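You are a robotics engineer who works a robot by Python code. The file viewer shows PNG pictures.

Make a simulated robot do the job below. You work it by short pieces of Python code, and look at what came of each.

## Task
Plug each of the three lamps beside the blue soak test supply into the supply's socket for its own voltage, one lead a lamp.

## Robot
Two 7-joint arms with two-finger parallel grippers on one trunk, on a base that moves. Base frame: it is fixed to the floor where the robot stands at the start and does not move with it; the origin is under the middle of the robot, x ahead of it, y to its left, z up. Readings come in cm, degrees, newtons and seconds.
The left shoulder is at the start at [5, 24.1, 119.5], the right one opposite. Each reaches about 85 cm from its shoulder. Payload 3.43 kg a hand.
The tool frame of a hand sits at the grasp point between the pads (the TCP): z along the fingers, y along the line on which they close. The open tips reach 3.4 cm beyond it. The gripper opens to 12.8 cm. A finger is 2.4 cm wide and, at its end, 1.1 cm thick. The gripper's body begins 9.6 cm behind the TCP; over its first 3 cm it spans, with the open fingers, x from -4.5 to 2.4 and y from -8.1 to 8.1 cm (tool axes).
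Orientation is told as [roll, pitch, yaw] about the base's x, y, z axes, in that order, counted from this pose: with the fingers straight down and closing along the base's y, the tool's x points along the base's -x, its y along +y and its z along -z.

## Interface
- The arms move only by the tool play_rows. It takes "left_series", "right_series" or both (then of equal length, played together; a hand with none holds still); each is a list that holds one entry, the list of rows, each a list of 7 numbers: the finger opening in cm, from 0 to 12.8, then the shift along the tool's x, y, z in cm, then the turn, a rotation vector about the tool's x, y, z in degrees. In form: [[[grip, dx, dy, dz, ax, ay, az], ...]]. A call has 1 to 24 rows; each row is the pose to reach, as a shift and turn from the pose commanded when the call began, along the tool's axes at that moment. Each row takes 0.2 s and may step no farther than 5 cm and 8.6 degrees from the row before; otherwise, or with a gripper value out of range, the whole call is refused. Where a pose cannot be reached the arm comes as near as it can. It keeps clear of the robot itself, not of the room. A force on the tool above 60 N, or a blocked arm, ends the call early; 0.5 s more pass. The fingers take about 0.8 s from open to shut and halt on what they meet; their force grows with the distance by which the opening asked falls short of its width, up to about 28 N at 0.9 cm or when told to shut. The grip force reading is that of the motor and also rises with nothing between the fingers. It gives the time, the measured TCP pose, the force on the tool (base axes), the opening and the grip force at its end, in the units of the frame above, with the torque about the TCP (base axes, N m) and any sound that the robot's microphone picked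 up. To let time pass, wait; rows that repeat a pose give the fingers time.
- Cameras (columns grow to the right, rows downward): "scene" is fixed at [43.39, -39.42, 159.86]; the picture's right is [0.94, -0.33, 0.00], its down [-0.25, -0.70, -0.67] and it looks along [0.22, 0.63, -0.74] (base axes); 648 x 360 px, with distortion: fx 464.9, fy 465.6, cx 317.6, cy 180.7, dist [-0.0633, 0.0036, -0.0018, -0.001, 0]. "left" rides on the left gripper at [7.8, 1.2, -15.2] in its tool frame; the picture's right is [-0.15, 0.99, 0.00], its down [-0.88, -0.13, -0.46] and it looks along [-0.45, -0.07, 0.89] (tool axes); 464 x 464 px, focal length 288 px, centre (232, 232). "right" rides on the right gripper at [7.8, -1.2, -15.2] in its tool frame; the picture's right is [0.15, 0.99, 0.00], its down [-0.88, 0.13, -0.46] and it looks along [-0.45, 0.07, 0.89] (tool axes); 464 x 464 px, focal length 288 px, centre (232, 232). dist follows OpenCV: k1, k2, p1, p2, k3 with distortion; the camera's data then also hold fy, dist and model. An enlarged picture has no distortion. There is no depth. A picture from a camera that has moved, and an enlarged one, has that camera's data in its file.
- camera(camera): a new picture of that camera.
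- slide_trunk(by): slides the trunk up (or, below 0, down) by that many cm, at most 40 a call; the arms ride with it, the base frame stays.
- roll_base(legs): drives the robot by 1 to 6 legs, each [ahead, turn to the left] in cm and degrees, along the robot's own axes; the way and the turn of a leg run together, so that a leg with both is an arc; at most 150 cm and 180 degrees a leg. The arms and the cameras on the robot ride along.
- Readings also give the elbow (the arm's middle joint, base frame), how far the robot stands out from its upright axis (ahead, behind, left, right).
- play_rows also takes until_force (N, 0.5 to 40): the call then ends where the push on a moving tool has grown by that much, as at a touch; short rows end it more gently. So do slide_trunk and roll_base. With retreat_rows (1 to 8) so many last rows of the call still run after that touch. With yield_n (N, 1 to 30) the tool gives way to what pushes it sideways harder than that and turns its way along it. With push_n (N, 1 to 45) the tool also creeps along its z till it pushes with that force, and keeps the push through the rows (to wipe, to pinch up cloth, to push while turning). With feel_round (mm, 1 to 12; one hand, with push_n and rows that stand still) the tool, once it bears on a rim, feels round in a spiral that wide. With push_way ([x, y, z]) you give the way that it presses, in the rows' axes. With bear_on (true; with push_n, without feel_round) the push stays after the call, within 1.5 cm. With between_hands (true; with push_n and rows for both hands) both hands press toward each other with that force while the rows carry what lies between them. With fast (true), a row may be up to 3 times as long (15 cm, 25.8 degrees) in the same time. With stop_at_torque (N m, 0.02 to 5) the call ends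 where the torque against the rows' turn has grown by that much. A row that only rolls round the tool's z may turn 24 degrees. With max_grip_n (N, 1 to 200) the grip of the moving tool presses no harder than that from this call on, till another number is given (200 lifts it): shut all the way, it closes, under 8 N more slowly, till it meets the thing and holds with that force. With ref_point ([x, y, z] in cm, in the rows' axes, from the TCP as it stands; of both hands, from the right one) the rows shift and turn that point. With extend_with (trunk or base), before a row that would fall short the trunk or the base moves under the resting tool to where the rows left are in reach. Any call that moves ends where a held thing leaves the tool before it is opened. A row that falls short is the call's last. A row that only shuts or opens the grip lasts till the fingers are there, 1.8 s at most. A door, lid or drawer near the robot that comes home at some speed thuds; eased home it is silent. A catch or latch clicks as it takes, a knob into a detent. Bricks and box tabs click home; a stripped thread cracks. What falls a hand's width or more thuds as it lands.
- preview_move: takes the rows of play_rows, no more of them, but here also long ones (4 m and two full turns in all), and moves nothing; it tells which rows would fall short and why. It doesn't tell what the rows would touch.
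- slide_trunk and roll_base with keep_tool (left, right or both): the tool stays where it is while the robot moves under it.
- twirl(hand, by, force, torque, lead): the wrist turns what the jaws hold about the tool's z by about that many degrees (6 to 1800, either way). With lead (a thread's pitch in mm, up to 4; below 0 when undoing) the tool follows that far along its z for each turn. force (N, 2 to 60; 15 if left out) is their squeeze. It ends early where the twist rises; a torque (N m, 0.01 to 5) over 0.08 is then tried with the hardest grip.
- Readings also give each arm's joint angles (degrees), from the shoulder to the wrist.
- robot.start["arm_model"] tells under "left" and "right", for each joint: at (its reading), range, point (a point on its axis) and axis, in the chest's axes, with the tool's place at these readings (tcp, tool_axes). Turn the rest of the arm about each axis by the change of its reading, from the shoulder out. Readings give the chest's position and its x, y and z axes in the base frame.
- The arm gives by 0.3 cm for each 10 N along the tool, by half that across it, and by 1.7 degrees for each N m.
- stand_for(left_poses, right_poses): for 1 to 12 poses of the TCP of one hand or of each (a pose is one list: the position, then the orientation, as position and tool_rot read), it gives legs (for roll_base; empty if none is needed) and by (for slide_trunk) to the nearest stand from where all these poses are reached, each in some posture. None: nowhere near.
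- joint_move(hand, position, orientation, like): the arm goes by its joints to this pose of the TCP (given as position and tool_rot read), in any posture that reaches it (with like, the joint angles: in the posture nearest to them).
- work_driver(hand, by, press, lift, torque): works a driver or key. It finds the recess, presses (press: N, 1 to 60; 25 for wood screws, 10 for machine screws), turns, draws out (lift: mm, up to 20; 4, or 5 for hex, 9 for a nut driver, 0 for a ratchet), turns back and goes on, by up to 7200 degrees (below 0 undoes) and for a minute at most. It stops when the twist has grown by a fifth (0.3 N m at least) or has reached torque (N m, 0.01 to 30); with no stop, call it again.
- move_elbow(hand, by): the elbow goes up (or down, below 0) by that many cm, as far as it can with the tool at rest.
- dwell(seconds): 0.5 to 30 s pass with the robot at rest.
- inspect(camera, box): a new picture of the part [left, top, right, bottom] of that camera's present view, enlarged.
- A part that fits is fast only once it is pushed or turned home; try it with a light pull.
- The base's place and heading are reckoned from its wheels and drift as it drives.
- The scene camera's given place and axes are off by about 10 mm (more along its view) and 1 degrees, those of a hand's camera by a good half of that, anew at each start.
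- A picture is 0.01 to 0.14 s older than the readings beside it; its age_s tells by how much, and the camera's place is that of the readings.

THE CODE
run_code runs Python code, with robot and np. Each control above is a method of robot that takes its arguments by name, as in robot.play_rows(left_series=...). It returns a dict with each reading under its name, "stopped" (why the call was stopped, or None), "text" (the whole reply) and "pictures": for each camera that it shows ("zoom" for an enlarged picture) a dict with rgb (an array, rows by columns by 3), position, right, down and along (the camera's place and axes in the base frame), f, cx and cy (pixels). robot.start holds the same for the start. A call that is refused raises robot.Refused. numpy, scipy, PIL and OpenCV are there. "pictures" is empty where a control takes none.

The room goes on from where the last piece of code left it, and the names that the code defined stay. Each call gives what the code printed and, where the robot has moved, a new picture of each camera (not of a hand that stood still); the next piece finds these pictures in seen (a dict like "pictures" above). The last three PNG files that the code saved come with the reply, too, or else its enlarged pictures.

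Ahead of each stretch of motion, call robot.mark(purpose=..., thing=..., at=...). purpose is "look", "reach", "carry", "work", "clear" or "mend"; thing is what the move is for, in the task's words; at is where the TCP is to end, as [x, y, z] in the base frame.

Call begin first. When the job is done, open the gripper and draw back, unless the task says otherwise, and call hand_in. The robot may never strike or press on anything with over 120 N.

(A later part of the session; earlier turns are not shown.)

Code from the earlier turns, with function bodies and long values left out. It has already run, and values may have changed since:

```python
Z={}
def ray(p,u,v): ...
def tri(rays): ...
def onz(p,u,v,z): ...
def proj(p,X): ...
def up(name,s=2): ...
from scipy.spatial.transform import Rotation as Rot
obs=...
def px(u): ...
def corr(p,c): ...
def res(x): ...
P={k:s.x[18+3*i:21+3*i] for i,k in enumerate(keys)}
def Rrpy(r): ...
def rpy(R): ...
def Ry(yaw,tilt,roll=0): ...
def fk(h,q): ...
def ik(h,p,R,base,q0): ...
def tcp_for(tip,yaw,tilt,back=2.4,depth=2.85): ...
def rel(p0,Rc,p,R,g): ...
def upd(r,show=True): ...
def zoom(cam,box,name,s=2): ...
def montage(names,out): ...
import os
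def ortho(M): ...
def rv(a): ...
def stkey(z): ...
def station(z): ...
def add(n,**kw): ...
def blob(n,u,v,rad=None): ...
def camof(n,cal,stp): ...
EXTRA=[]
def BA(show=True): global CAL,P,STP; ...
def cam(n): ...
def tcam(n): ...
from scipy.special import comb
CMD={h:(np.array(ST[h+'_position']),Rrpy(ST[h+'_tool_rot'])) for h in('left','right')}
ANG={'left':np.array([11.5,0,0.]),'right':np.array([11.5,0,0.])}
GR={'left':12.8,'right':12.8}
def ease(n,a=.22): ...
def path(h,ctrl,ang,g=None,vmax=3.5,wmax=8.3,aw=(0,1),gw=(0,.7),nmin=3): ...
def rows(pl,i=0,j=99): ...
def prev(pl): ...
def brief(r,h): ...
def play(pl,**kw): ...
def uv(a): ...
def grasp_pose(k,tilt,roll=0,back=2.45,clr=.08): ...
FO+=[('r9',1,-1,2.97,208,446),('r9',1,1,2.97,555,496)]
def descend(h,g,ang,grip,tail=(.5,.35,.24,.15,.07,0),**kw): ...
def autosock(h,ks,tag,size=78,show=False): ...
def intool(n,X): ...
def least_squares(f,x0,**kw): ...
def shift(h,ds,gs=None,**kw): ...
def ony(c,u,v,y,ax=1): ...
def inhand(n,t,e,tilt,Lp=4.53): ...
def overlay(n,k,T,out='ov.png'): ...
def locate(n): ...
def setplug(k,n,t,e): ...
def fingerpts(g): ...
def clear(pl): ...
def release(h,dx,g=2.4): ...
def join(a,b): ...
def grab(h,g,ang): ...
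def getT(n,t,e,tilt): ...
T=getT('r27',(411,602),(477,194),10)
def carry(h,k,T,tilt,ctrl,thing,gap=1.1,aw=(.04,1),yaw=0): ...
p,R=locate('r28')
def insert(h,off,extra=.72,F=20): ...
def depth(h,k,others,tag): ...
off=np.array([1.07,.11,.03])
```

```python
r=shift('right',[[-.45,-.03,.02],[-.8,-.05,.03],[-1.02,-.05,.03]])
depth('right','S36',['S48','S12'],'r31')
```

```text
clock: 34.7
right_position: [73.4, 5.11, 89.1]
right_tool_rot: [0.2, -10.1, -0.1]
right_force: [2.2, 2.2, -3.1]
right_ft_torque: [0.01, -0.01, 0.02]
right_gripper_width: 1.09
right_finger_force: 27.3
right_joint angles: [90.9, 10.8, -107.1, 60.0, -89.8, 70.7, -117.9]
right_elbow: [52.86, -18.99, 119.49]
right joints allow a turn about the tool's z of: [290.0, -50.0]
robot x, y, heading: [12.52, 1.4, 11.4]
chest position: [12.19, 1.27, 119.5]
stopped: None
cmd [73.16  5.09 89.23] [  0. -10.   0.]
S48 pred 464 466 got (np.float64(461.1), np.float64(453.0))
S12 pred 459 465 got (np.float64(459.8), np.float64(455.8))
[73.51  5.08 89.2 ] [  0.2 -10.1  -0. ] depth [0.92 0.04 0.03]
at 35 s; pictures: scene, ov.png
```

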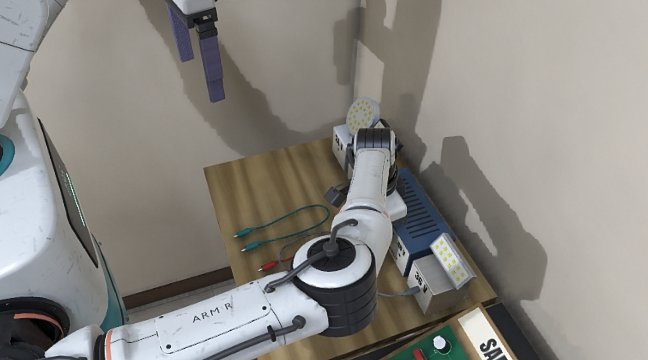

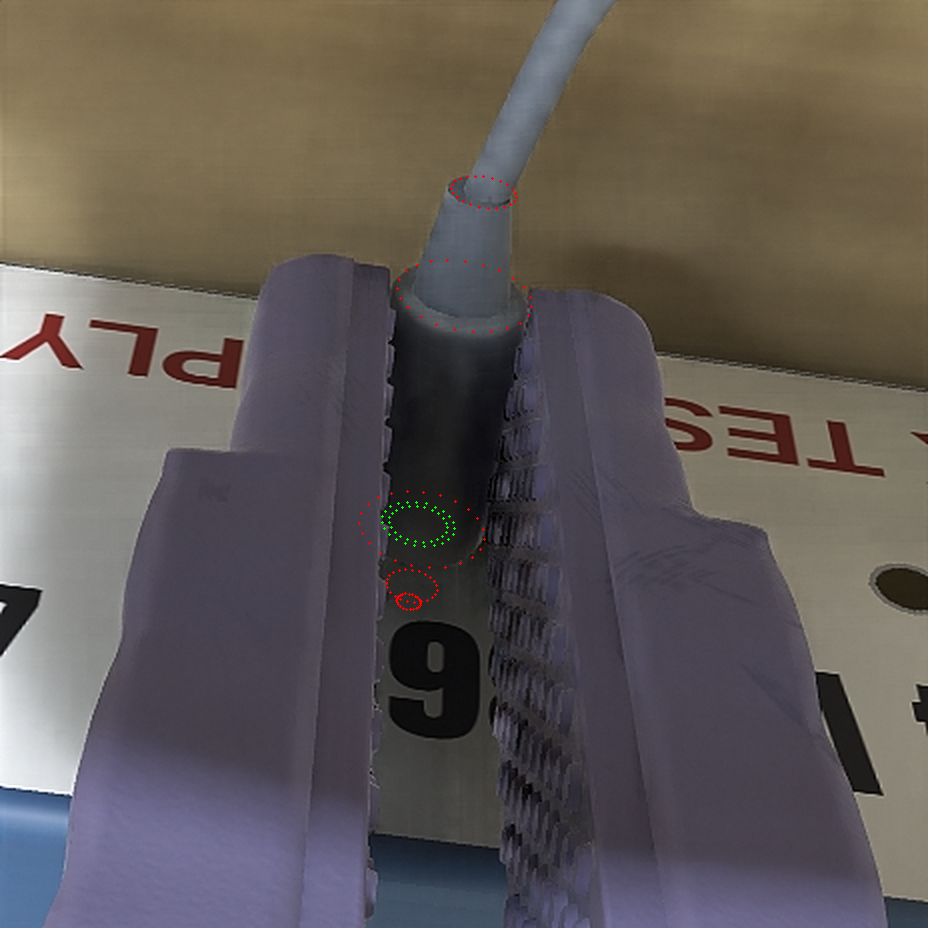

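```python
g,yaw,R=grasp_pose('tB',15,back=2.4,clr=0.02);yaw%=360;hov=g+[0,0,5]
plL=path('left',[hov+[0,2,10],hov],[yaw,15,0],g=2.8,wmax=8.5)
prev(plL)
Tn=np.array([-2.3,0,3.65])
def poseS(k,tilt=15): return P[k]+[1.65,0,0]-Ry(0,tilt)@Tn
for k in('S24','L24','S12','L12'):
    rr=[rel(*CMD['left'],p_,R_,3) for p_,R_ in[([55,25,100],Ry(11,15)),(poseS(k)+[-4,0,0],Ry(0,15)),(poseS(k),Ry(0,15))]]
    print(k,robot.preview_move(left_series=[rr])['text'])
    q,e,el=ik('left',poseS(k),Ry(0,15),np.array([12,1.2,119.45,11.4]),np.array([90,50,-105,40,-90,70,-150.]));print(q.round(),round(e,2),el.round())
p0=CMD['right'][0]
plR=join(release('right',.1,2.4),path('right',[p0+[-.8,0,5.5],p0+[-3,-8,9],[68,-20,99]],[15,10,0],g=2.4,aw=(.2,1),gw=(0,1e-3)))
clear(plR);prev(plR)
```

```text
24 rows; every row is in reach
S24 left hand would fall short: row 2, 3 (row 2: the arm would meet the other arm; short by 0.3 cm and 0.0 degrees; the last pose is in reach with the trunk moved by -25.0 cm; with extend_with the robot looks for a place from which the rows are in reach)
[  86.   -7. -103.   42.  -93.   67. -140.] 0.0 [ 43.  26. 117.]
L24 every row is in reach
[  87.   20. -102.   52.  -90.   64. -158.] 0.0 [ 39.  40. 118.]
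S12 every row is in reach
[  87.    1. -103.   48.  -93.   67. -141.] 0.0 [ 43.  30. 117.]
L12 every row is in reach
[  87.   11. -102.   53.  -93.   65. -147.] 0.0 [ 41.  36. 118.]
panel/table clearance [(0.43, 3.62), (0.43, 3.62), (0.43, 3.62), (0.58, 3.95), (0.72, 4.73), (0.95, 5.82), (1.21, 6.85), (1.46, 7.81), (9.0, 8.7), (9.0, 9.52), (9.0, 10.27), (9.0, 10.95), (9.0, 11.56), (9.0, 12.08), (9.0, 12.53), (9.0, 12.9), (9.0, 13.19), (9.0, 13.34), (9.0, 13.39)]
19 rows; every row is in reach
at 35 s; pictures: scene
```

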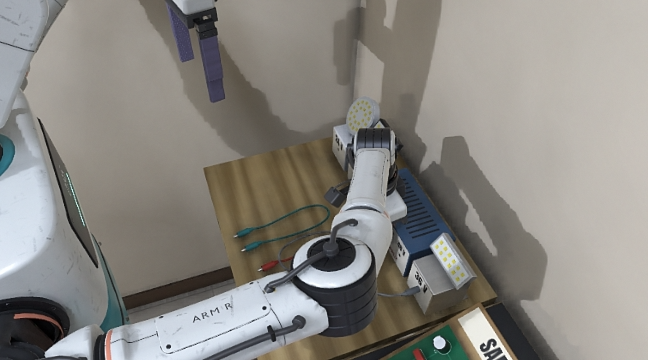

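```python
def play2(a,b):
    n=max(len(a['ps']),len(b['ps']));kw={}
    for pl in(a,b):
        rr=rows(pl);kw[pl['h']+'_series']=[rr+[rr[-1]]*(n-len(rr))]
    t=robot.preview_move(**kw)['text'];print(t)
    if 'fall short' in t:return
    r=upd(robot.play_rows(**kw))
    for pl in(a,b):
        h=pl['h'];GR[h]=pl['gs'][-1];ANG[h]=pl['ang']
        CMD[h]=(pl['ps'][-1],pl['Rs'][-1]) if not r['stopped'] else (np.array(r[h+'_position']),Rrpy(r[h+'_tool_rot']))
    return r
robot.mark(purpose='reach',thing='teal lead, first plug',at=g.tolist())
r=play2(plL,plR);print(CMD['left'][0])
zoom('left',[170,135,290,255],'l12')
```

```text
every row is in reach
clock: 39.9
left_position: [49.45, 18.82, 90.64]
left_tool_rot: [-0.1, -15.0, -170.7]
left_force: [-0.3, 1.0, 0.6]
left_ft_torque: [-0.05, -0.01, 0.03]
left_gripper_width: 2.74
left_finger_force: 0.1
left_joint angles: [103.9, 21.7, -119.4, 95.1, -64.0, 72.2, 60.2]
left_elbow: [38.26, 41.39, 125.53]
right_position: [67.93, -19.99, 98.86]
right_tool_rot: [0.0, -10.2, 15.1]
right_force: [0.1, -0.3, -1.0]
right_ft_torque: [-0.02, 0.03, -0.01]
right_gripper_width: 2.39
right_finger_force: 0.1
right_joint angles: [105.9, 59.0, -106.1, 99.9, -88.5, 78.0, -143.4]
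right_elbow: [43.6, -43.04, 124.0]
left joints allow a turn about the tool's z of: [230.0, -130.0]
right joints allow a turn about the tool's z of: [310.0, -20.0]
trunk travel left (down, up): [-36.6, 3.5]
robot x, y, heading: [12.49, 1.39, 11.3]
stands out: [54.3, 28.0, 40.9, 56.5]
chest position: [12.09, 1.22, 119.5]
chest axes: [[0.9801, 0.1983, 0.0], [-0.1983, 0.9801, -0.0001], [0.0, 0.0001, 1.0]]
[49.34735928 18.65292887 90.67069634]
at 40 s; pictures: scene, right, left, l12.png
```

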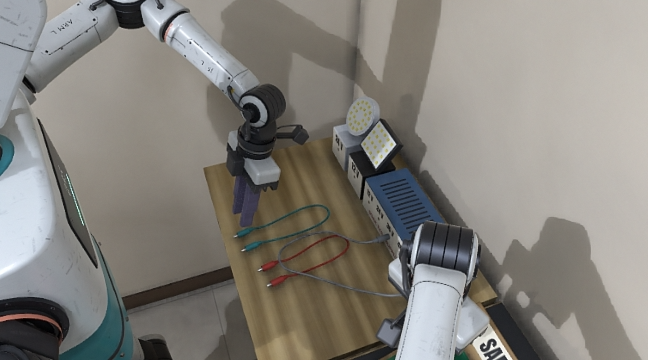

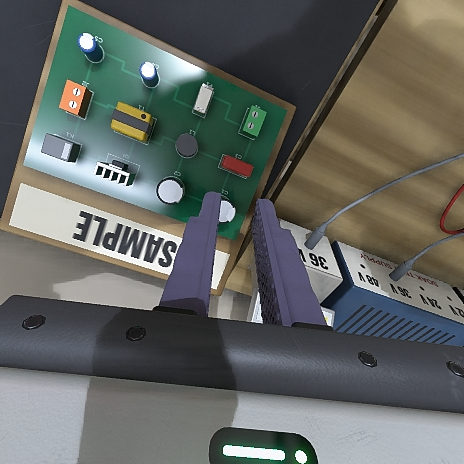

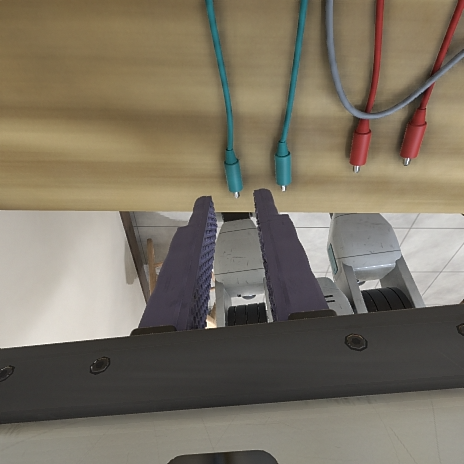

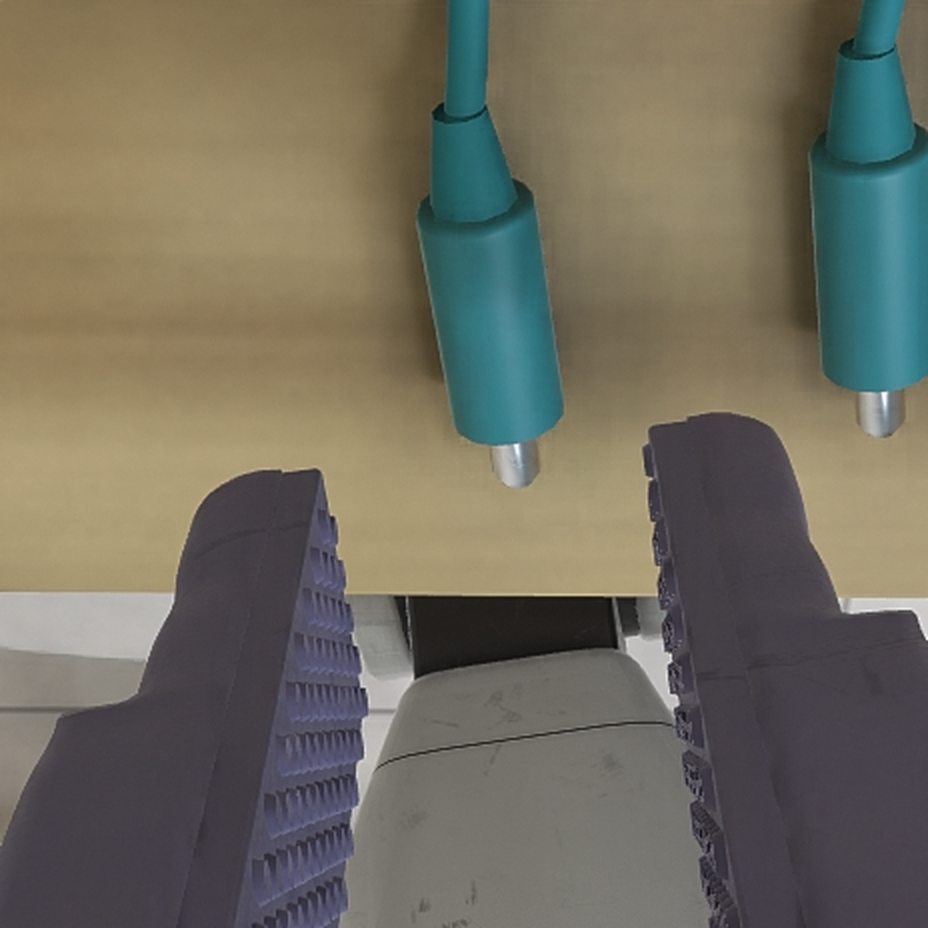

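```python
zoom('left',[325,75,445,195],'l13')
```

```text
at 40 s; pictures: l13.png
```

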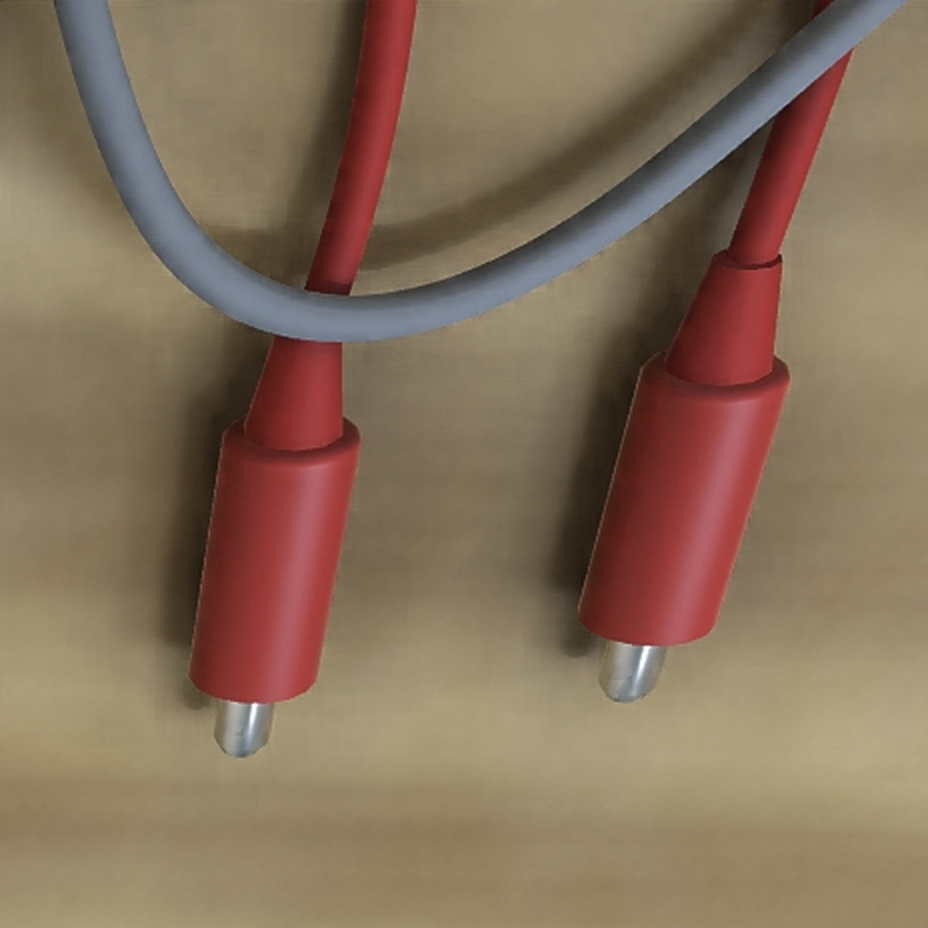

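```python
def drop(*pre):
    for k in obs:obs[k]=[o for o in obs[k] if not o[0].startswith(pre)]
drop('r19','r21','r23','r25','r30','r31')
add('l12',tB_t=(518,481),tB_e=(461,112),tA_t=(880,431),tA_e=(870,48))
add('l13',rB_t=(240,750),rA_t=(625,695),rA_e=(749,259))
FO+=[('l12',1,-1,2.74,320,468),('l12',1,1,2.74,648,425)]
EXTRA.append(lambda cal,Q:(cal['zt']-82.06)/.04)
BA()
p,R=STP[stkey(Z['l12'])];print(p,station(Z['l12'])[0],CMD['left'][0],rpy(R))
```

```text
cost 72.5 252 {'scene': [-1.45, -2.18, 2.35, 0.39, -0.78, -0.94], 'left': [-0.01, -0.26, 0.21, 0.26, -0.39, -0.55], 'right': [0.29, -0.14, -0.32, 0.5, -0.28, 0.16], 'ep': [0.04, 0.01, -0.01], 'fg': [-0.02, 0.08], 'zt': 82.06} sd zt 0.03
rA_t [49.54  4.6  82.66] [0.03 0.04 0.04]
rB_t [48.84  8.52 82.67] [0.04 0.04 0.04]
tA_t [46.94 14.17 82.66] [0.04 0.04 0.04]
tB_t [46.21 18.15 82.62] [0.04 0.05 0.05]
gA_t [67.78 -0.94 82.67] [0.04 0.04 0.04]
gB_t [71.74 -1.33 82.65] [0.04 0.04 0.05]
rA_e [53.99  5.37 82.65] [0.03 0.04 0.04]
rB_e [53.31  9.28 82.68] [0.04 0.04 0.04]
tA_e [51.4  14.9  82.65] [0.04 0.04 0.05]
tB_e [50.7  18.88 82.7 ] [0.04 0.04 0.05]
gA_e [68.22  3.57 82.66] [0.04 0.03 0.05]
gB_e [72.13  3.18 82.68] [0.04 0.04 0.05]
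L36 [75.45 -7.62 86.  ] [0.05 0.04 0.05]
S48 [75.46  0.26 86.01] [0.04 0.04 0.04]
S36 [75.46  5.07 86.01] [0.04 0.03 0.04]
S24 [75.47  9.88 86.  ] [0.04 0.03 0.04]
S12 [75.46 14.67 86.  ] [0.04 0.04 0.05]
L12 [75.47 22.57 86.01] [0.05 0.04 0.05]
L24 [75.48 32.17 86.01] [0.06 0.05 0.05]
bad []
[49.49369003 18.74676051 90.65962411] [49.49880499 18.79873831 90.66452587] [49.34735928 18.65292887 90.67069634] [-8.95040306e-02 -1.48620781e+01 -1.70725964e+02]
at 40 s; pictures: none, as the robot has not moved
```

```python
g,yaw,R=grasp_pose('tB',15,back=2.42,clr=0.02);yaw%=360
g[:2]+=(CMD['left'][0]-p)[:2]
r=grab('left',g,[yaw,15,0])
zoom('left',[170,160,290,280],'l14')
```

```text
panel/table clearance [(24.84, 4.53), (24.26, 3.35), (23.91, 2.18), (23.55, 1.01), (23.56, 0.52), (23.56, 0.27), (23.56, 0.12), (23.56, 0.06)]
clock: 42.6
left_position: [49.15, 18.49, 85.78]
left_tool_rot: [-0.1, -14.9, -170.8]
left_force: [-0.8, -0.1, -0.1]
left_ft_torque: [0.01, 0.02, 0.02]
left_gripper_width: 2.74
left_finger_force: 0.0
left_joint angles: [98.5, 20.0, -121.8, 93.0, -67.9, 67.9, 60.2]
left_elbow: [39.12, 40.6, 122.62]
left joints allow a turn about the tool's z of: [230.0, -120.0]
robot x, y, heading: [12.49, 1.39, 11.3]
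chest position: [12.1, 1.21, 119.5]
stopped: None
cmd [49.24 18.57 85.72] [   0.   -15.  -170.7]
clock: 43.5
left_position: [49.14, 18.49, 85.77]
left_tool_rot: [-0.2, -14.9, -170.8]
left_force: [0.7, -0.3, -0.2]
left_ft_torque: [0.03, 0.0, -0.04]
left_gripper_width: 1.13
left_finger_force: 28.3
left_joint angles: [98.5, 20.0, -121.8, 93.0, -67.9, 67.8, 60.2]
left_elbow: [39.12, 40.6, 122.62]
left joints allow a turn about the tool's z of: [230.0, -120.0]
robot x, y, heading: [12.49, 1.39, 11.3]
chest position: [12.09, 1.21, 119.5]
stopped: None
cmd [49.24 18.57 85.68] [   0.   -15.  -170.7]
at 44 s; pictures: scene, left, l14.png
```

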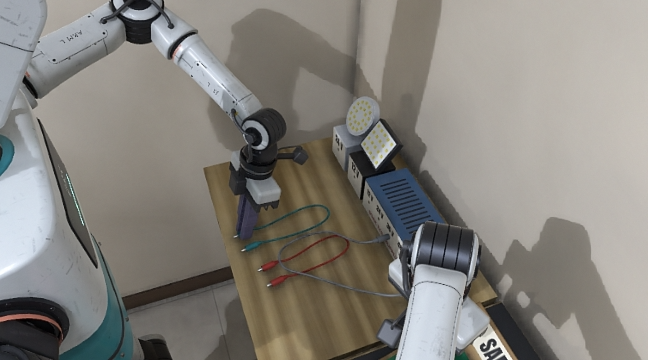

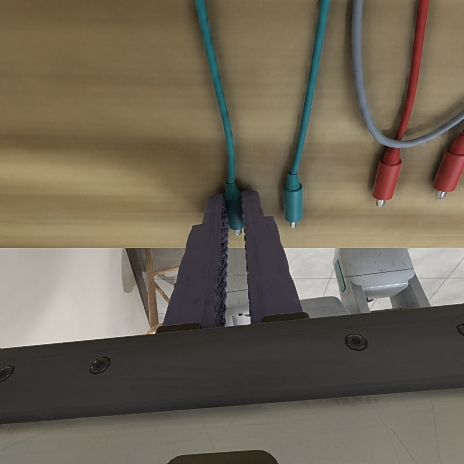

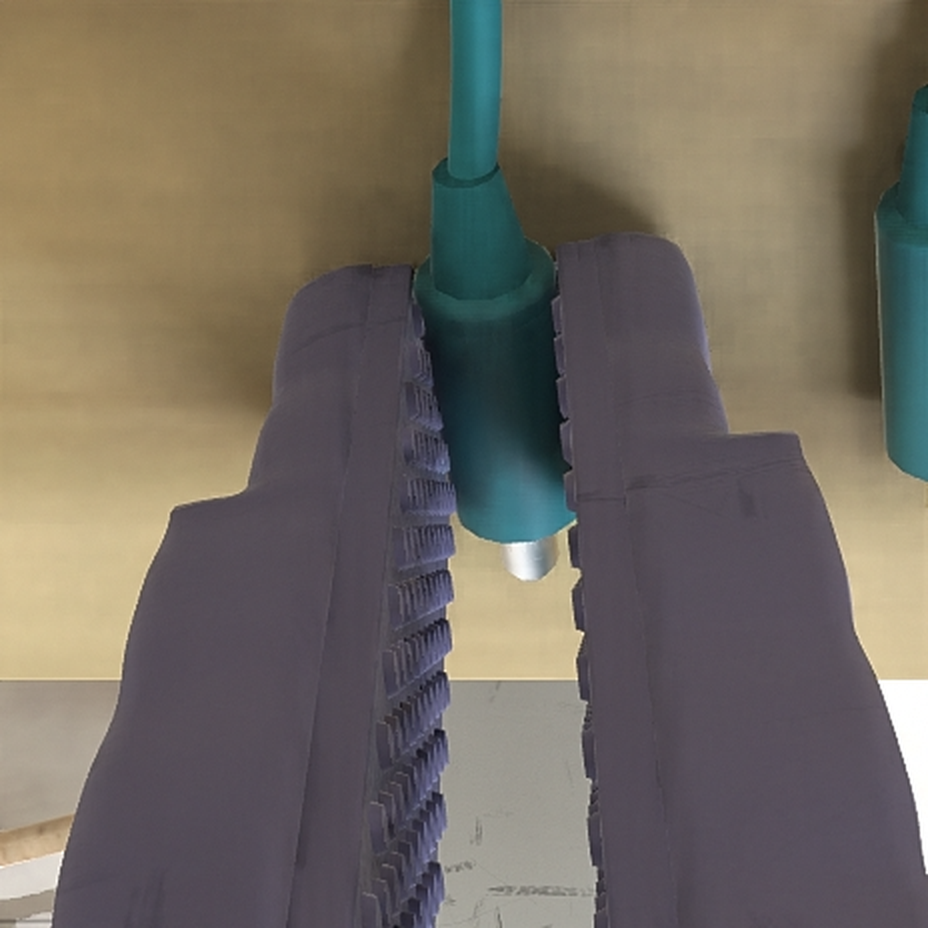

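```python
T=getT('l14',(531,573),(467,173),15)
r=carry('left','S24',T,15,lambda a,b:[a+[0,1,5],[60,32,92],b+[-2.5,3,3]],"teal lead, plug to the supply's 24 V socket",aw=(.0,1))
zoom('left',[170,160,290,280],'l15')
```

```text
T [-2.17  0.01  3.7 ] [-2.24  0.    3.83]
panel/table clearance [(23.77, 0.26), (23.87, 0.82), (23.73, 1.57), (22.93, 2.25), (22.36, 2.86), (21.32, 3.4), (20.19, 3.88), (19.8, 4.29), (18.58, 4.65), (17.33, 4.94), (16.07, 5.18), (14.83, 5.37), (13.6, 5.5), (12.02, 5.58), (10.48, 5.61), (9.01, 5.59), (7.65, 5.51), (6.41, 5.38), (5.29, 5.19), (4.33, 4.95), (3.52, 4.65), (2.88, 4.28), (2.41, 3.86), (2.2, 3.53), (2.14, 3.39)]
tip gap [29.3, 29.2, 28.8, 28.2, 27.4, 26.3, 25.1, 23.7, 22.2, 20.5, 18.8, 17.1, 15.3, 13.5, 11.8, 10.1, 8.5, 7.0, 5.6, 4.3, 3.3, 2.3, 1.6, 1.2, 1.1]
25 rows; left hand would fall short: row 12 (row 12: the arm would meet the robot's body; short by 2.2 cm and 287.0 degrees; another posture of the arm reaches the last pose; with extend_with the robot looks for a place from which the rows are in reach)
at 44 s; pictures: scene, l15.png
```

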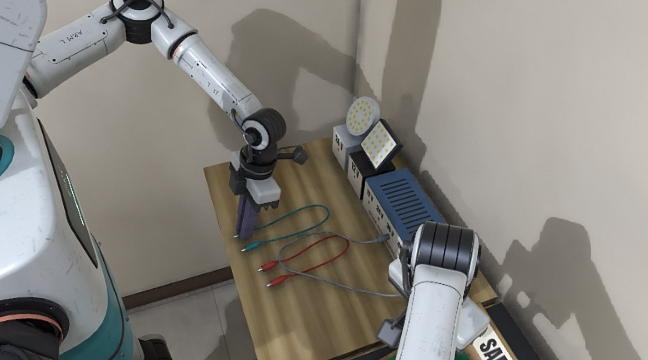

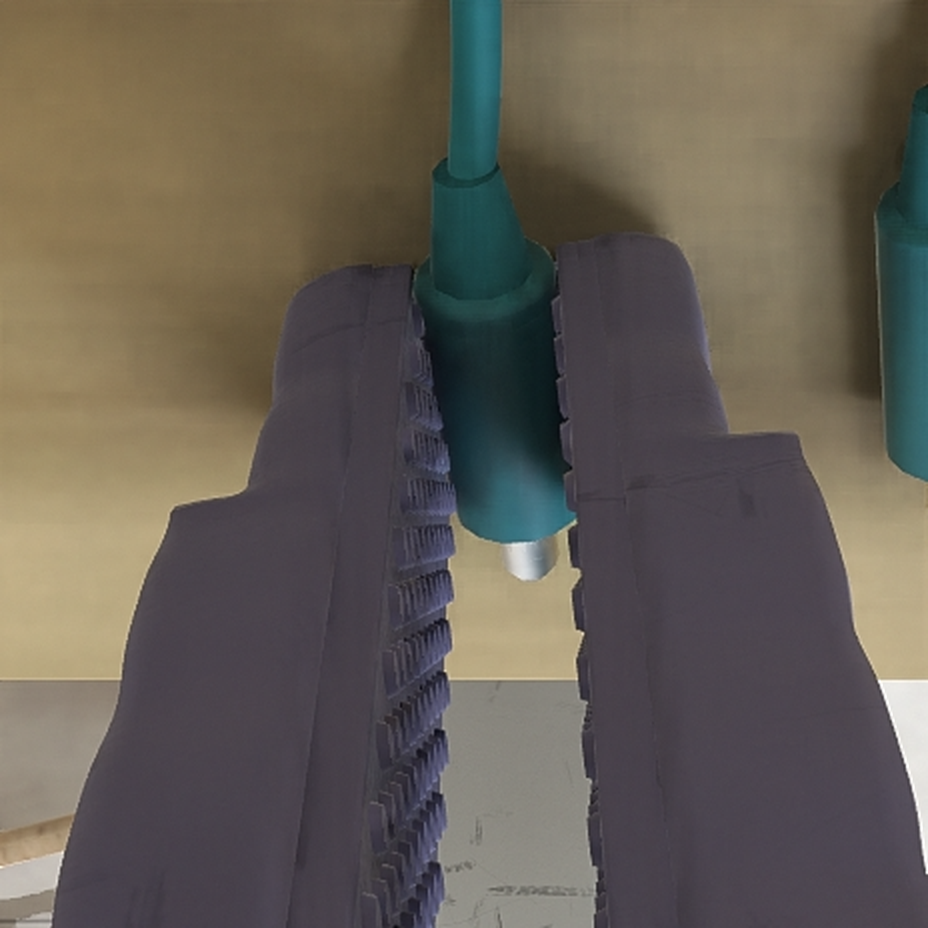

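```python
def rows(pl,i=0,j=99):
    out=[];last=np.zeros(3)
    for p,R,g in list(zip(pl['ps'],pl['Rs'],pl['gs']))[i:j]:
        r=rel(*CMD[pl['h']],p,R,g);v=np.array(r[4:]);n=np.linalg.norm(v)
        if n>1 and np.linalg.norm(v-v/n*360-last)<np.linalg.norm(v-last):v=v-v/n*360
        last=v;out.append(r[:4]+list(map(float,v)))
    return out
def path(h,ctrl,ang,g=None,vmax=3.5,wmax=8.55,aw=(0,1),gw=(0,.7),nmin=3):
    p0,Rc=CMD[h];C=np.array([p0]+[np.array(c,float) for c in ctrl]);m=len(C)-1
    a0=ANG[h];ang=np.array(ang,float);g=GR[h] if g is None else g
    for n in range(nmin,80):
        ps=[];Rs=[];gs=[]
        for s in ease(n,min(.3,(2.5 if n<23 else 2.0)/n)):
            ps.append(sum(comb(m,i)*s**i*(1-s)**(m-i)*C[i] for i in range(m+1)))
            w=np.clip((s-aw[0])/(aw[1]-aw[0]),0,1);Rs.append(Ry(*(a0+(ang-a0)*w)))
            gs.append(GR[h]+(g-GR[h])*np.clip((s-gw[0])/(gw[1]-gw[0]),0,1))
        dp=np.linalg.norm(np.diff([p0]+ps,axis=0),axis=1).max()
        da=max(np.degrees(Rot.from_matrix(a.T@b).magnitude()) for a,b in zip([Rc]+Rs,Rs))
        if dp<=vmax and da<=wmax:break
    return dict(h=h,ps=ps,Rs=Rs,gs=gs,ang=ang)
r=carry('left','S24',T,15,lambda a,b:[a+[0,1,5],[60,32,92],b+[-2.5,3,3]],"teal lead, plug to the supply's 24 V socket",aw=(.0,1))
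zoom('left',[170,160,290,280],'l15')
```

```text
panel/table clearance [(23.78, 0.31), (23.85, 1.0), (23.53, 1.76), (22.68, 2.43), (22.05, 3.04), (20.94, 3.57), (19.76, 4.04), (19.33, 4.44), (18.06, 4.78), (16.77, 5.06), (15.48, 5.28), (14.21, 5.44), (12.78, 5.55), (11.16, 5.61), (9.62, 5.6), (8.17, 5.55), (6.85, 5.43), (5.65, 5.26), (4.61, 5.03), (3.73, 4.74), (3.03, 4.38), (2.5, 3.96), (2.21, 3.56), (2.14, 3.39)]
tip gap [29.3, 29.1, 28.7, 28.0, 27.1, 25.9, 24.6, 23.1, 21.5, 19.8, 18.0, 16.2, 14.4, 12.6, 10.8, 9.1, 7.5, 6.0, 4.7, 3.6, 2.6, 1.8, 1.3, 1.1]
24 rows; every row is in reach
clock: 48.6
left_position: [71.16, 10.02, 89.16]
left_tool_rot: [-0.1, -15.3, 0.1]
left_force: [1.2, 0.3, 0.2]
left_ft_torque: [0.02, 0.03, 0.03]
left_gripper_width: 1.13
left_finger_force: 28.0
left_joint angles: [91.2, -2.0, -109.4, 56.0, -89.7, 64.1, -130.9]
left_elbow: [43.01, 29.05, 119.39]
left joints allow a turn about the tool's z of: [40.0, -300.0]
robot x, y, heading: [12.49, 1.39, 11.3]
chest position: [12.0, 1.25, 119.4]
stopped: None
cmd [71.29  9.87 89.04] [  0. -15.   0.]
at 49 s; pictures: scene, left, l15.png
```

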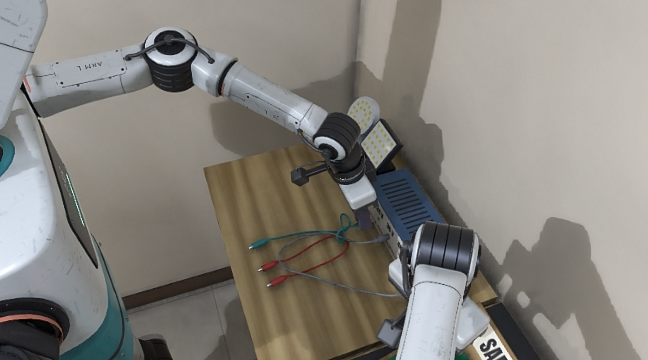

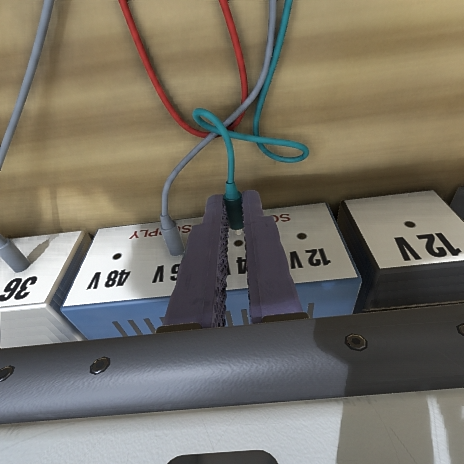

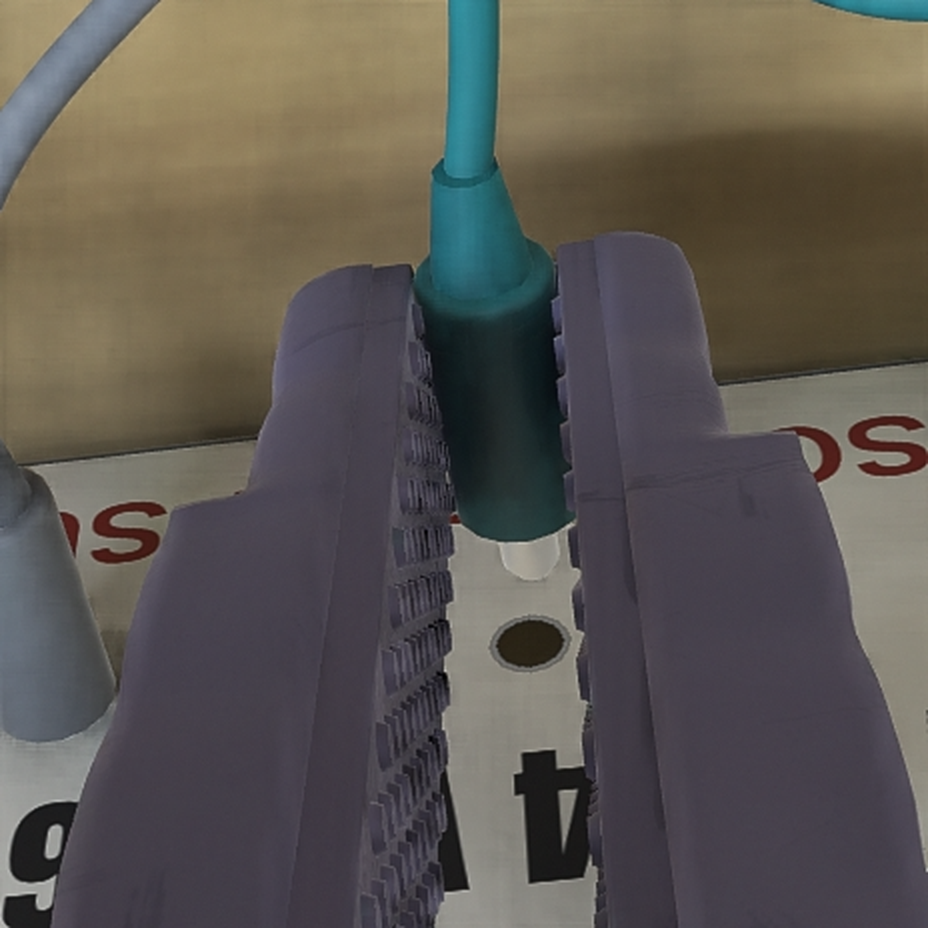

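```python
add('l15',S24=blob('l15',530,642,24))
autosock('left',['S48','S12','L12'],'l16');os.remove('l16m.png')
BA(False);print(CAL['left'].round(2),P['S24'])
T=getT('l14',(531,573),(467,173),15)
p,R=STP[stkey(Z['l15'])];print(p,station(Z['l15'])[0],rpy(R))
off=P['S24']-(p+R@T);print('off',off)
overlay('l15','S24',T)
zoom('left',[160,50,320,210],'l17')
zoom('scene',[300,200,408,260],'s6')
```

```text
S48 pred 467 470 got (np.float64(465.5), np.float64(445.8))
S12 pred 470 466 got (np.float64(473.8), np.float64(454.6))
L12 pred 468 463 got (np.float64(475.3), np.float64(457.1))
[-0.02 -0.26  0.22  0.3  -0.38 -0.64] [75.46139533  9.88077392 85.99412606]
T [-2.18  0.01  3.71] [-2.25  0.    3.84]
[71.27642961  9.99437563 89.16037575] [71.20119987 10.01948449 89.1222256 ] [ -0.19174226 -15.30326095   0.27349971]
off [ 1.07944248 -0.12275914 -0.13693948]
at 49 s; pictures: ov.png, l17.png, s6.png
```

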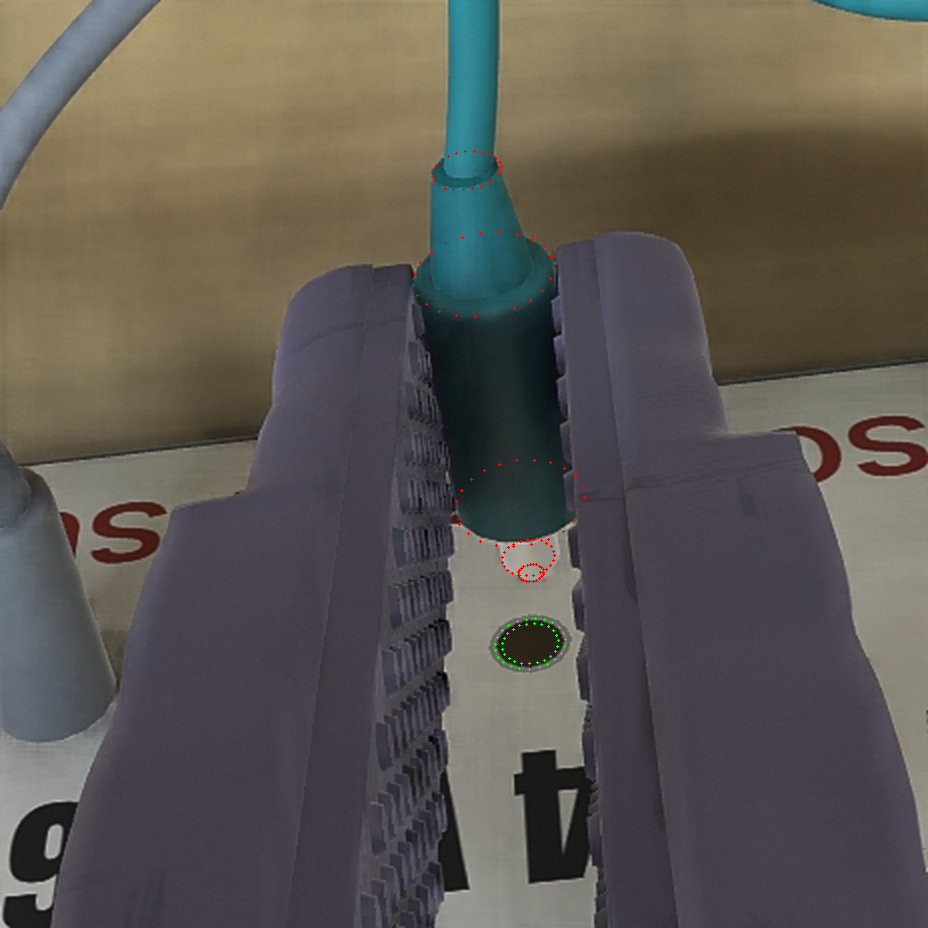

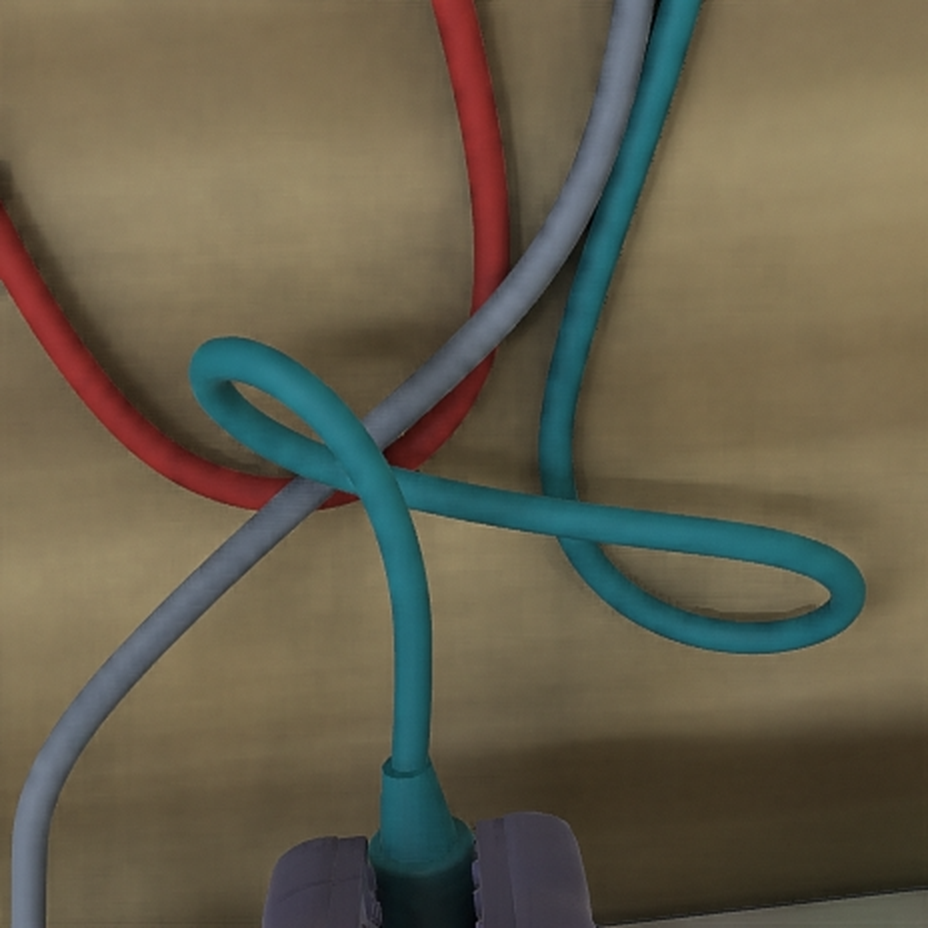

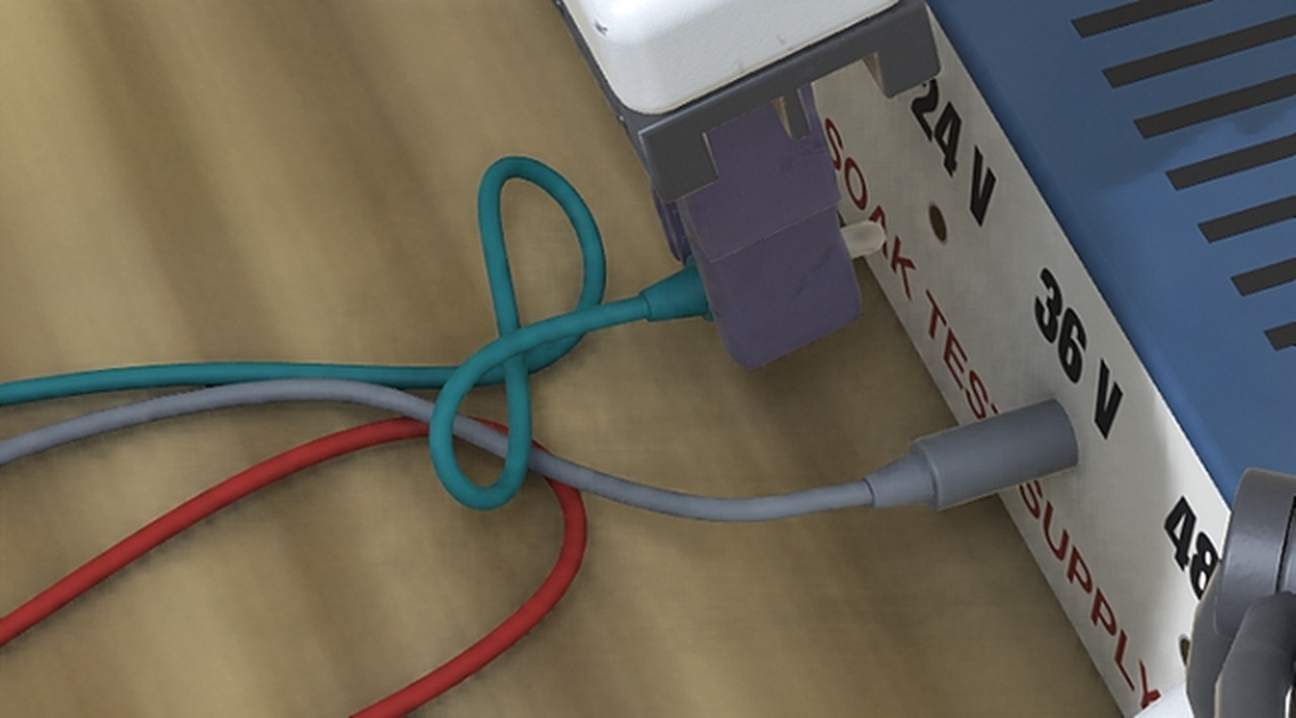

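```python
def cross(hn,tpx,sn,stip,ssock,k):
    c=cam(sn);e=2*proj(c,P[k])-np.array(ssock);print('scene resid',e.round(1))
    X,er=tri([ray(cam(hn),tpx[0]/2,tpx[1]/2),ray(c,*((np.array(stip)+e)/2))]);print('off',(P[k]-X).round(2),np.round(er,2),'T',intool(hn,X).round(2));return P[k]-X
o2=cross('l15',(531,572),'s6',(884,236),blob('s6',937,222,14),'S24')
```

```text
scene resid [3.1 0.6]
off [ 0.97 -0.1   0.03] [0.03 0.03] T [-2.26 -0.01  3.93]
at 49 s; pictures: none, as the robot has not moved
```

```python
T=np.array([-2.23,0,3.83]);off=np.array([1.02,-.11,-.05])
robot.mark(purpose='work',thing="teal lead, plug into the supply's 24 V socket",at=(CMD['left'][0]+off+[.9,0,0]).tolist())
r=insert('left',off)
depth('left','S24',['S48','S12','L12'],'l18')
```

```text
clock: 51.9
left_position: [73.21, 9.75, 89.15]
left_tool_rot: [0.3, -14.3, -0.1]
left_force: [-15.2, 5.3, 3.9]
left_ft_torque: [0.13, 0.33, 0.09]
left_gripper_width: 1.13
left_finger_force: 27.9
left_joint angles: [88.7, -7.6, -107.9, 42.7, -87.3, 66.3, -139.4]
left_elbow: [43.18, 26.2, 118.03]
left joints allow a turn about the tool's z of: [30.0, -310.0]
robot x, y, heading: [12.48, 1.4, 11.3]
chest position: [11.88, 1.32, 119.47]
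heard: snap
stopped: None
cmd [73.93  9.76 88.99] [  0. -15.   0.]
S48 pred 470 462 got (np.float64(455.4), np.float64(450.0))
S12 pred 464 459 got (np.float64(448.7), np.float64(446.6))
L12 pred 466 459 got (np.float64(452.1), np.float64(444.3))
[73.31  9.84 89.18] [  0.3 -14.3  -0.1] depth [ 0.95 -0.03  0.03]
at 52 s; pictures: scene, left, ov.png
```

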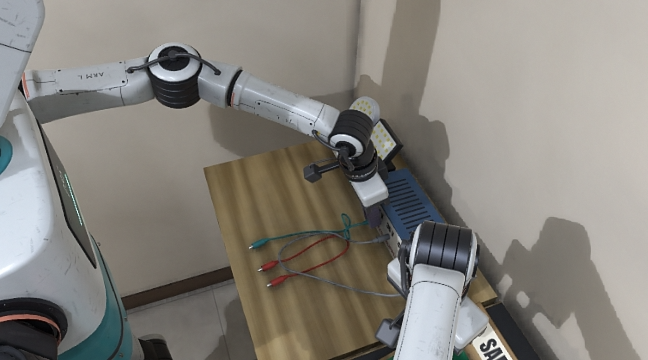

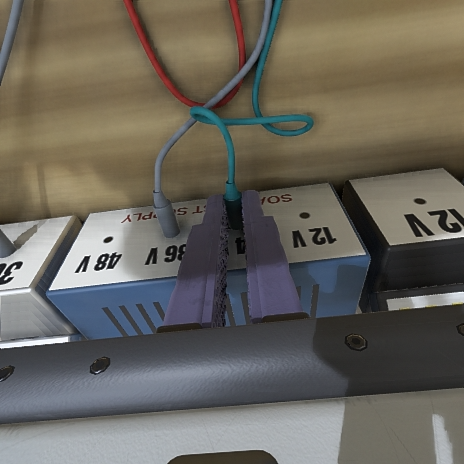

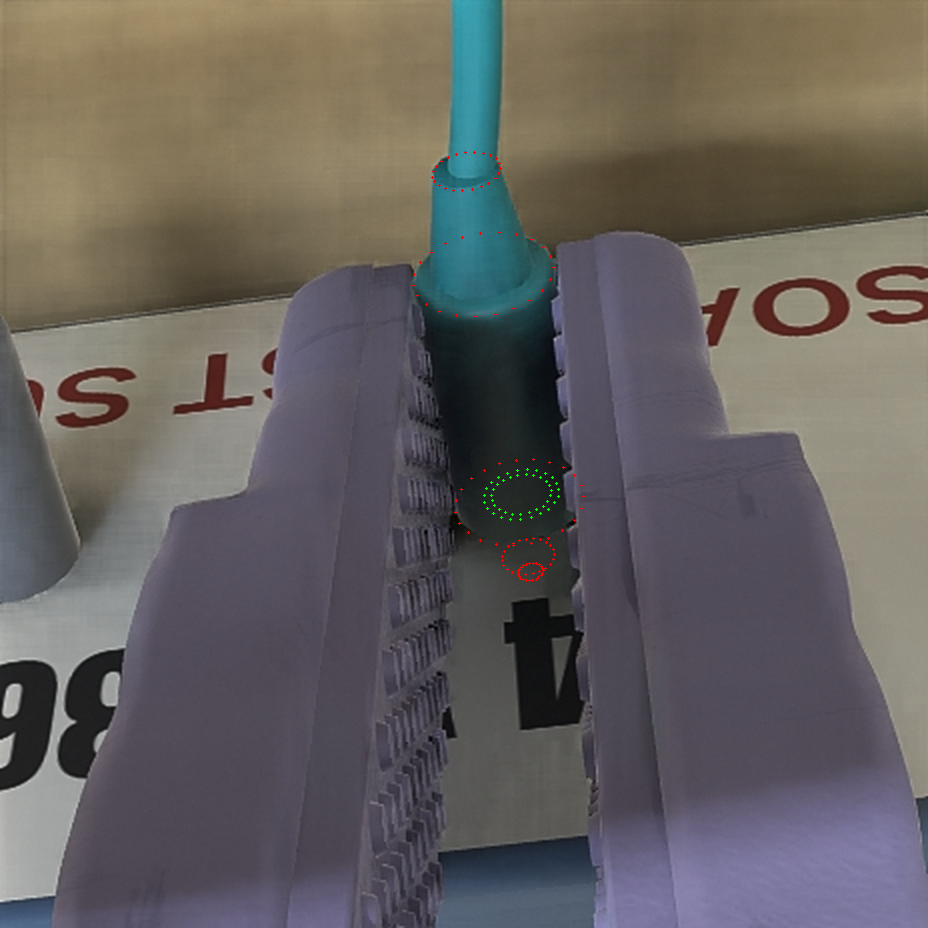

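```python
r=shift('left',[[-.45,.03,.01],[-.8,.05,.02],[-1.02,.05,.02]])
depth('left','S24',['S48','S12','L12'],'l19');drop('l18','l19');os.remove('ov.png')
zoom('scene',[235,225,343,295],'s7')
```

```text
clock: 52.8
left_position: [73.16, 9.92, 88.96]
left_tool_rot: [-0.1, -15.7, 0.0]
left_force: [4.1, 0.1, -0.3]
left_ft_torque: [-0.02, -0.1, -0.01]
left_gripper_width: 1.13
left_finger_force: 27.9
left_joint angles: [89.6, -5.3, -108.4, 47.7, -88.7, 64.4, -136.2]
left_elbow: [42.92, 27.1, 118.57]
left joints allow a turn about the tool's z of: [30.0, -310.0]
robot x, y, heading: [12.52, 1.39, 11.3]
chest position: [12.03, 1.22, 119.35]
stopped: None
cmd [72.91  9.81 89.01] [  0. -15.   0.]
S48 pred 469 470 got (np.float64(469.6), np.float64(446.4))
S12 pred 462 464 got (np.float64(461.3), np.float64(438.1))
L12 pred 460 468 got (np.float64(459.1), np.float64(439.1))
[73.23  9.87 89.12] [ -0.1 -15.7  -0.1] depth [ 0.95 -0.02  0.04]
at 53 s; pictures: scene, s7.png
```

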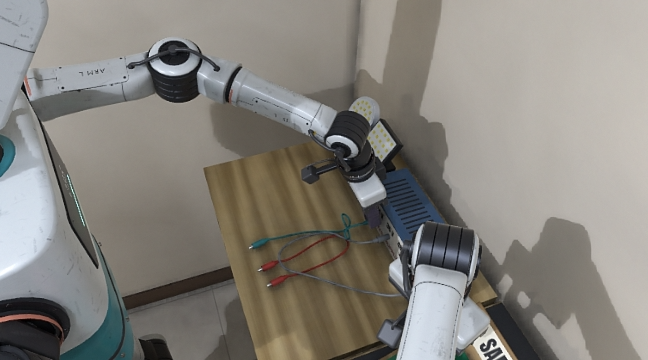

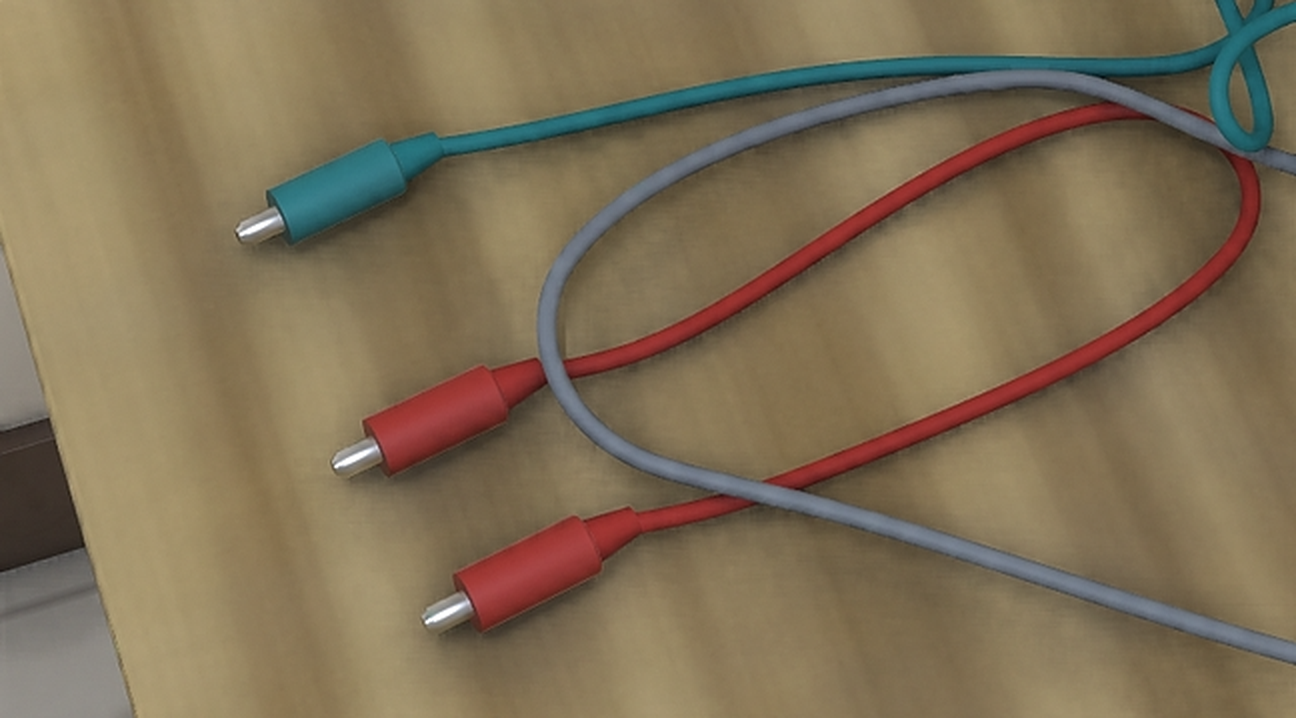

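```python
setplug('X','s7',(237,233),(438,145))
def letgo(h,thing,dx=.15,g=2.4):
    robot.mark(purpose='clear',thing=thing,at=(CMD[h][0]+[-.2,0,1.5]).tolist())
    p,R=CMD[h];ds=[[dx,0,0],[dx,0,0],[dx,0,0],[dx-.1,0,.6],[-.2,0,1.5]]
    pl=dict(h=h,ps=[p+d for d in np.array(ds)],Rs=[R]*5,gs=[g]*5,ang=ANG[h])
    r=upd(robot.play_rows(**{h+'_series':[rows(pl)]}),False);assert not r['stopped'],r['text']
    CMD[h]=(pl['ps'][-1],R);GR[h]=g;print([l for l in r['text'].split('\n') if 'heard' in l],r[h+'_force'])
g,yaw,R=grasp_pose('X',15,back=2.45,clr=0.02);yaw%=360;hov=g+[0,0,4.5]
letgo('left','teal lead, first plug')
p0=CMD['left'][0]
pl=path('left',[p0+[-2,0,6],hov+[2,0,4],hov],[yaw,15,0],g=2.8,wmax=8.58);clear(pl)
if prev(pl):
    robot.mark(purpose='reach',thing='teal lead, second plug',at=g.tolist());r=play(pl)
    zoom('left',[170,135,290,255],'l20');zoom('left',[280,95,400,215],'l21')
```

```text
X [48.43 14.36 82.66] [52.84 15.07 82.66] len 4.47 yaw -170.9
[] [0.3, 0.5, 0.2]
panel/table clearance [(0.71, 5.12), (0.78, 5.73), (1.07, 6.38), (1.55, 6.93), (2.23, 7.39), (4.75, 7.77), (5.51, 8.06), (6.39, 8.28), (9.0, 8.42), (9.0, 8.5), (9.0, 8.5), (9.0, 8.44), (12.12, 8.32), (13.44, 8.15), (14.78, 7.92), (16.12, 7.64), (17.45, 7.31), (18.75, 6.95), (19.99, 6.54), (21.14, 6.1), (21.57, 5.63), (22.47, 5.13), (22.56, 4.7), (22.55, 4.52)]
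24 rows; every row is in reach
clock: 59.3
left_position: [51.77, 14.78, 90.19]
left_tool_rot: [-0.3, -14.9, -170.7]
left_force: [1.2, 0.1, 0.2]
left_ft_torque: [-0.01, -0.01, 0.0]
left_gripper_width: 2.7
left_finger_force: 0.0
left_joint angles: [101.9, 13.8, -118.1, 86.6, -61.9, 73.3, 59.8]
left_elbow: [40.53, 37.55, 124.87]
left joints allow a turn about the tool's z of: [230.0, -130.0]
robot x, y, heading: [12.49, 1.39, 11.3]
chest position: [12.01, 1.29, 119.34]
stopped: None
cmd [51.64 14.88 90.17] [   0.   -15.  -170.9]
at 59 s; pictures: scene, left, l20.png, l21.png
```

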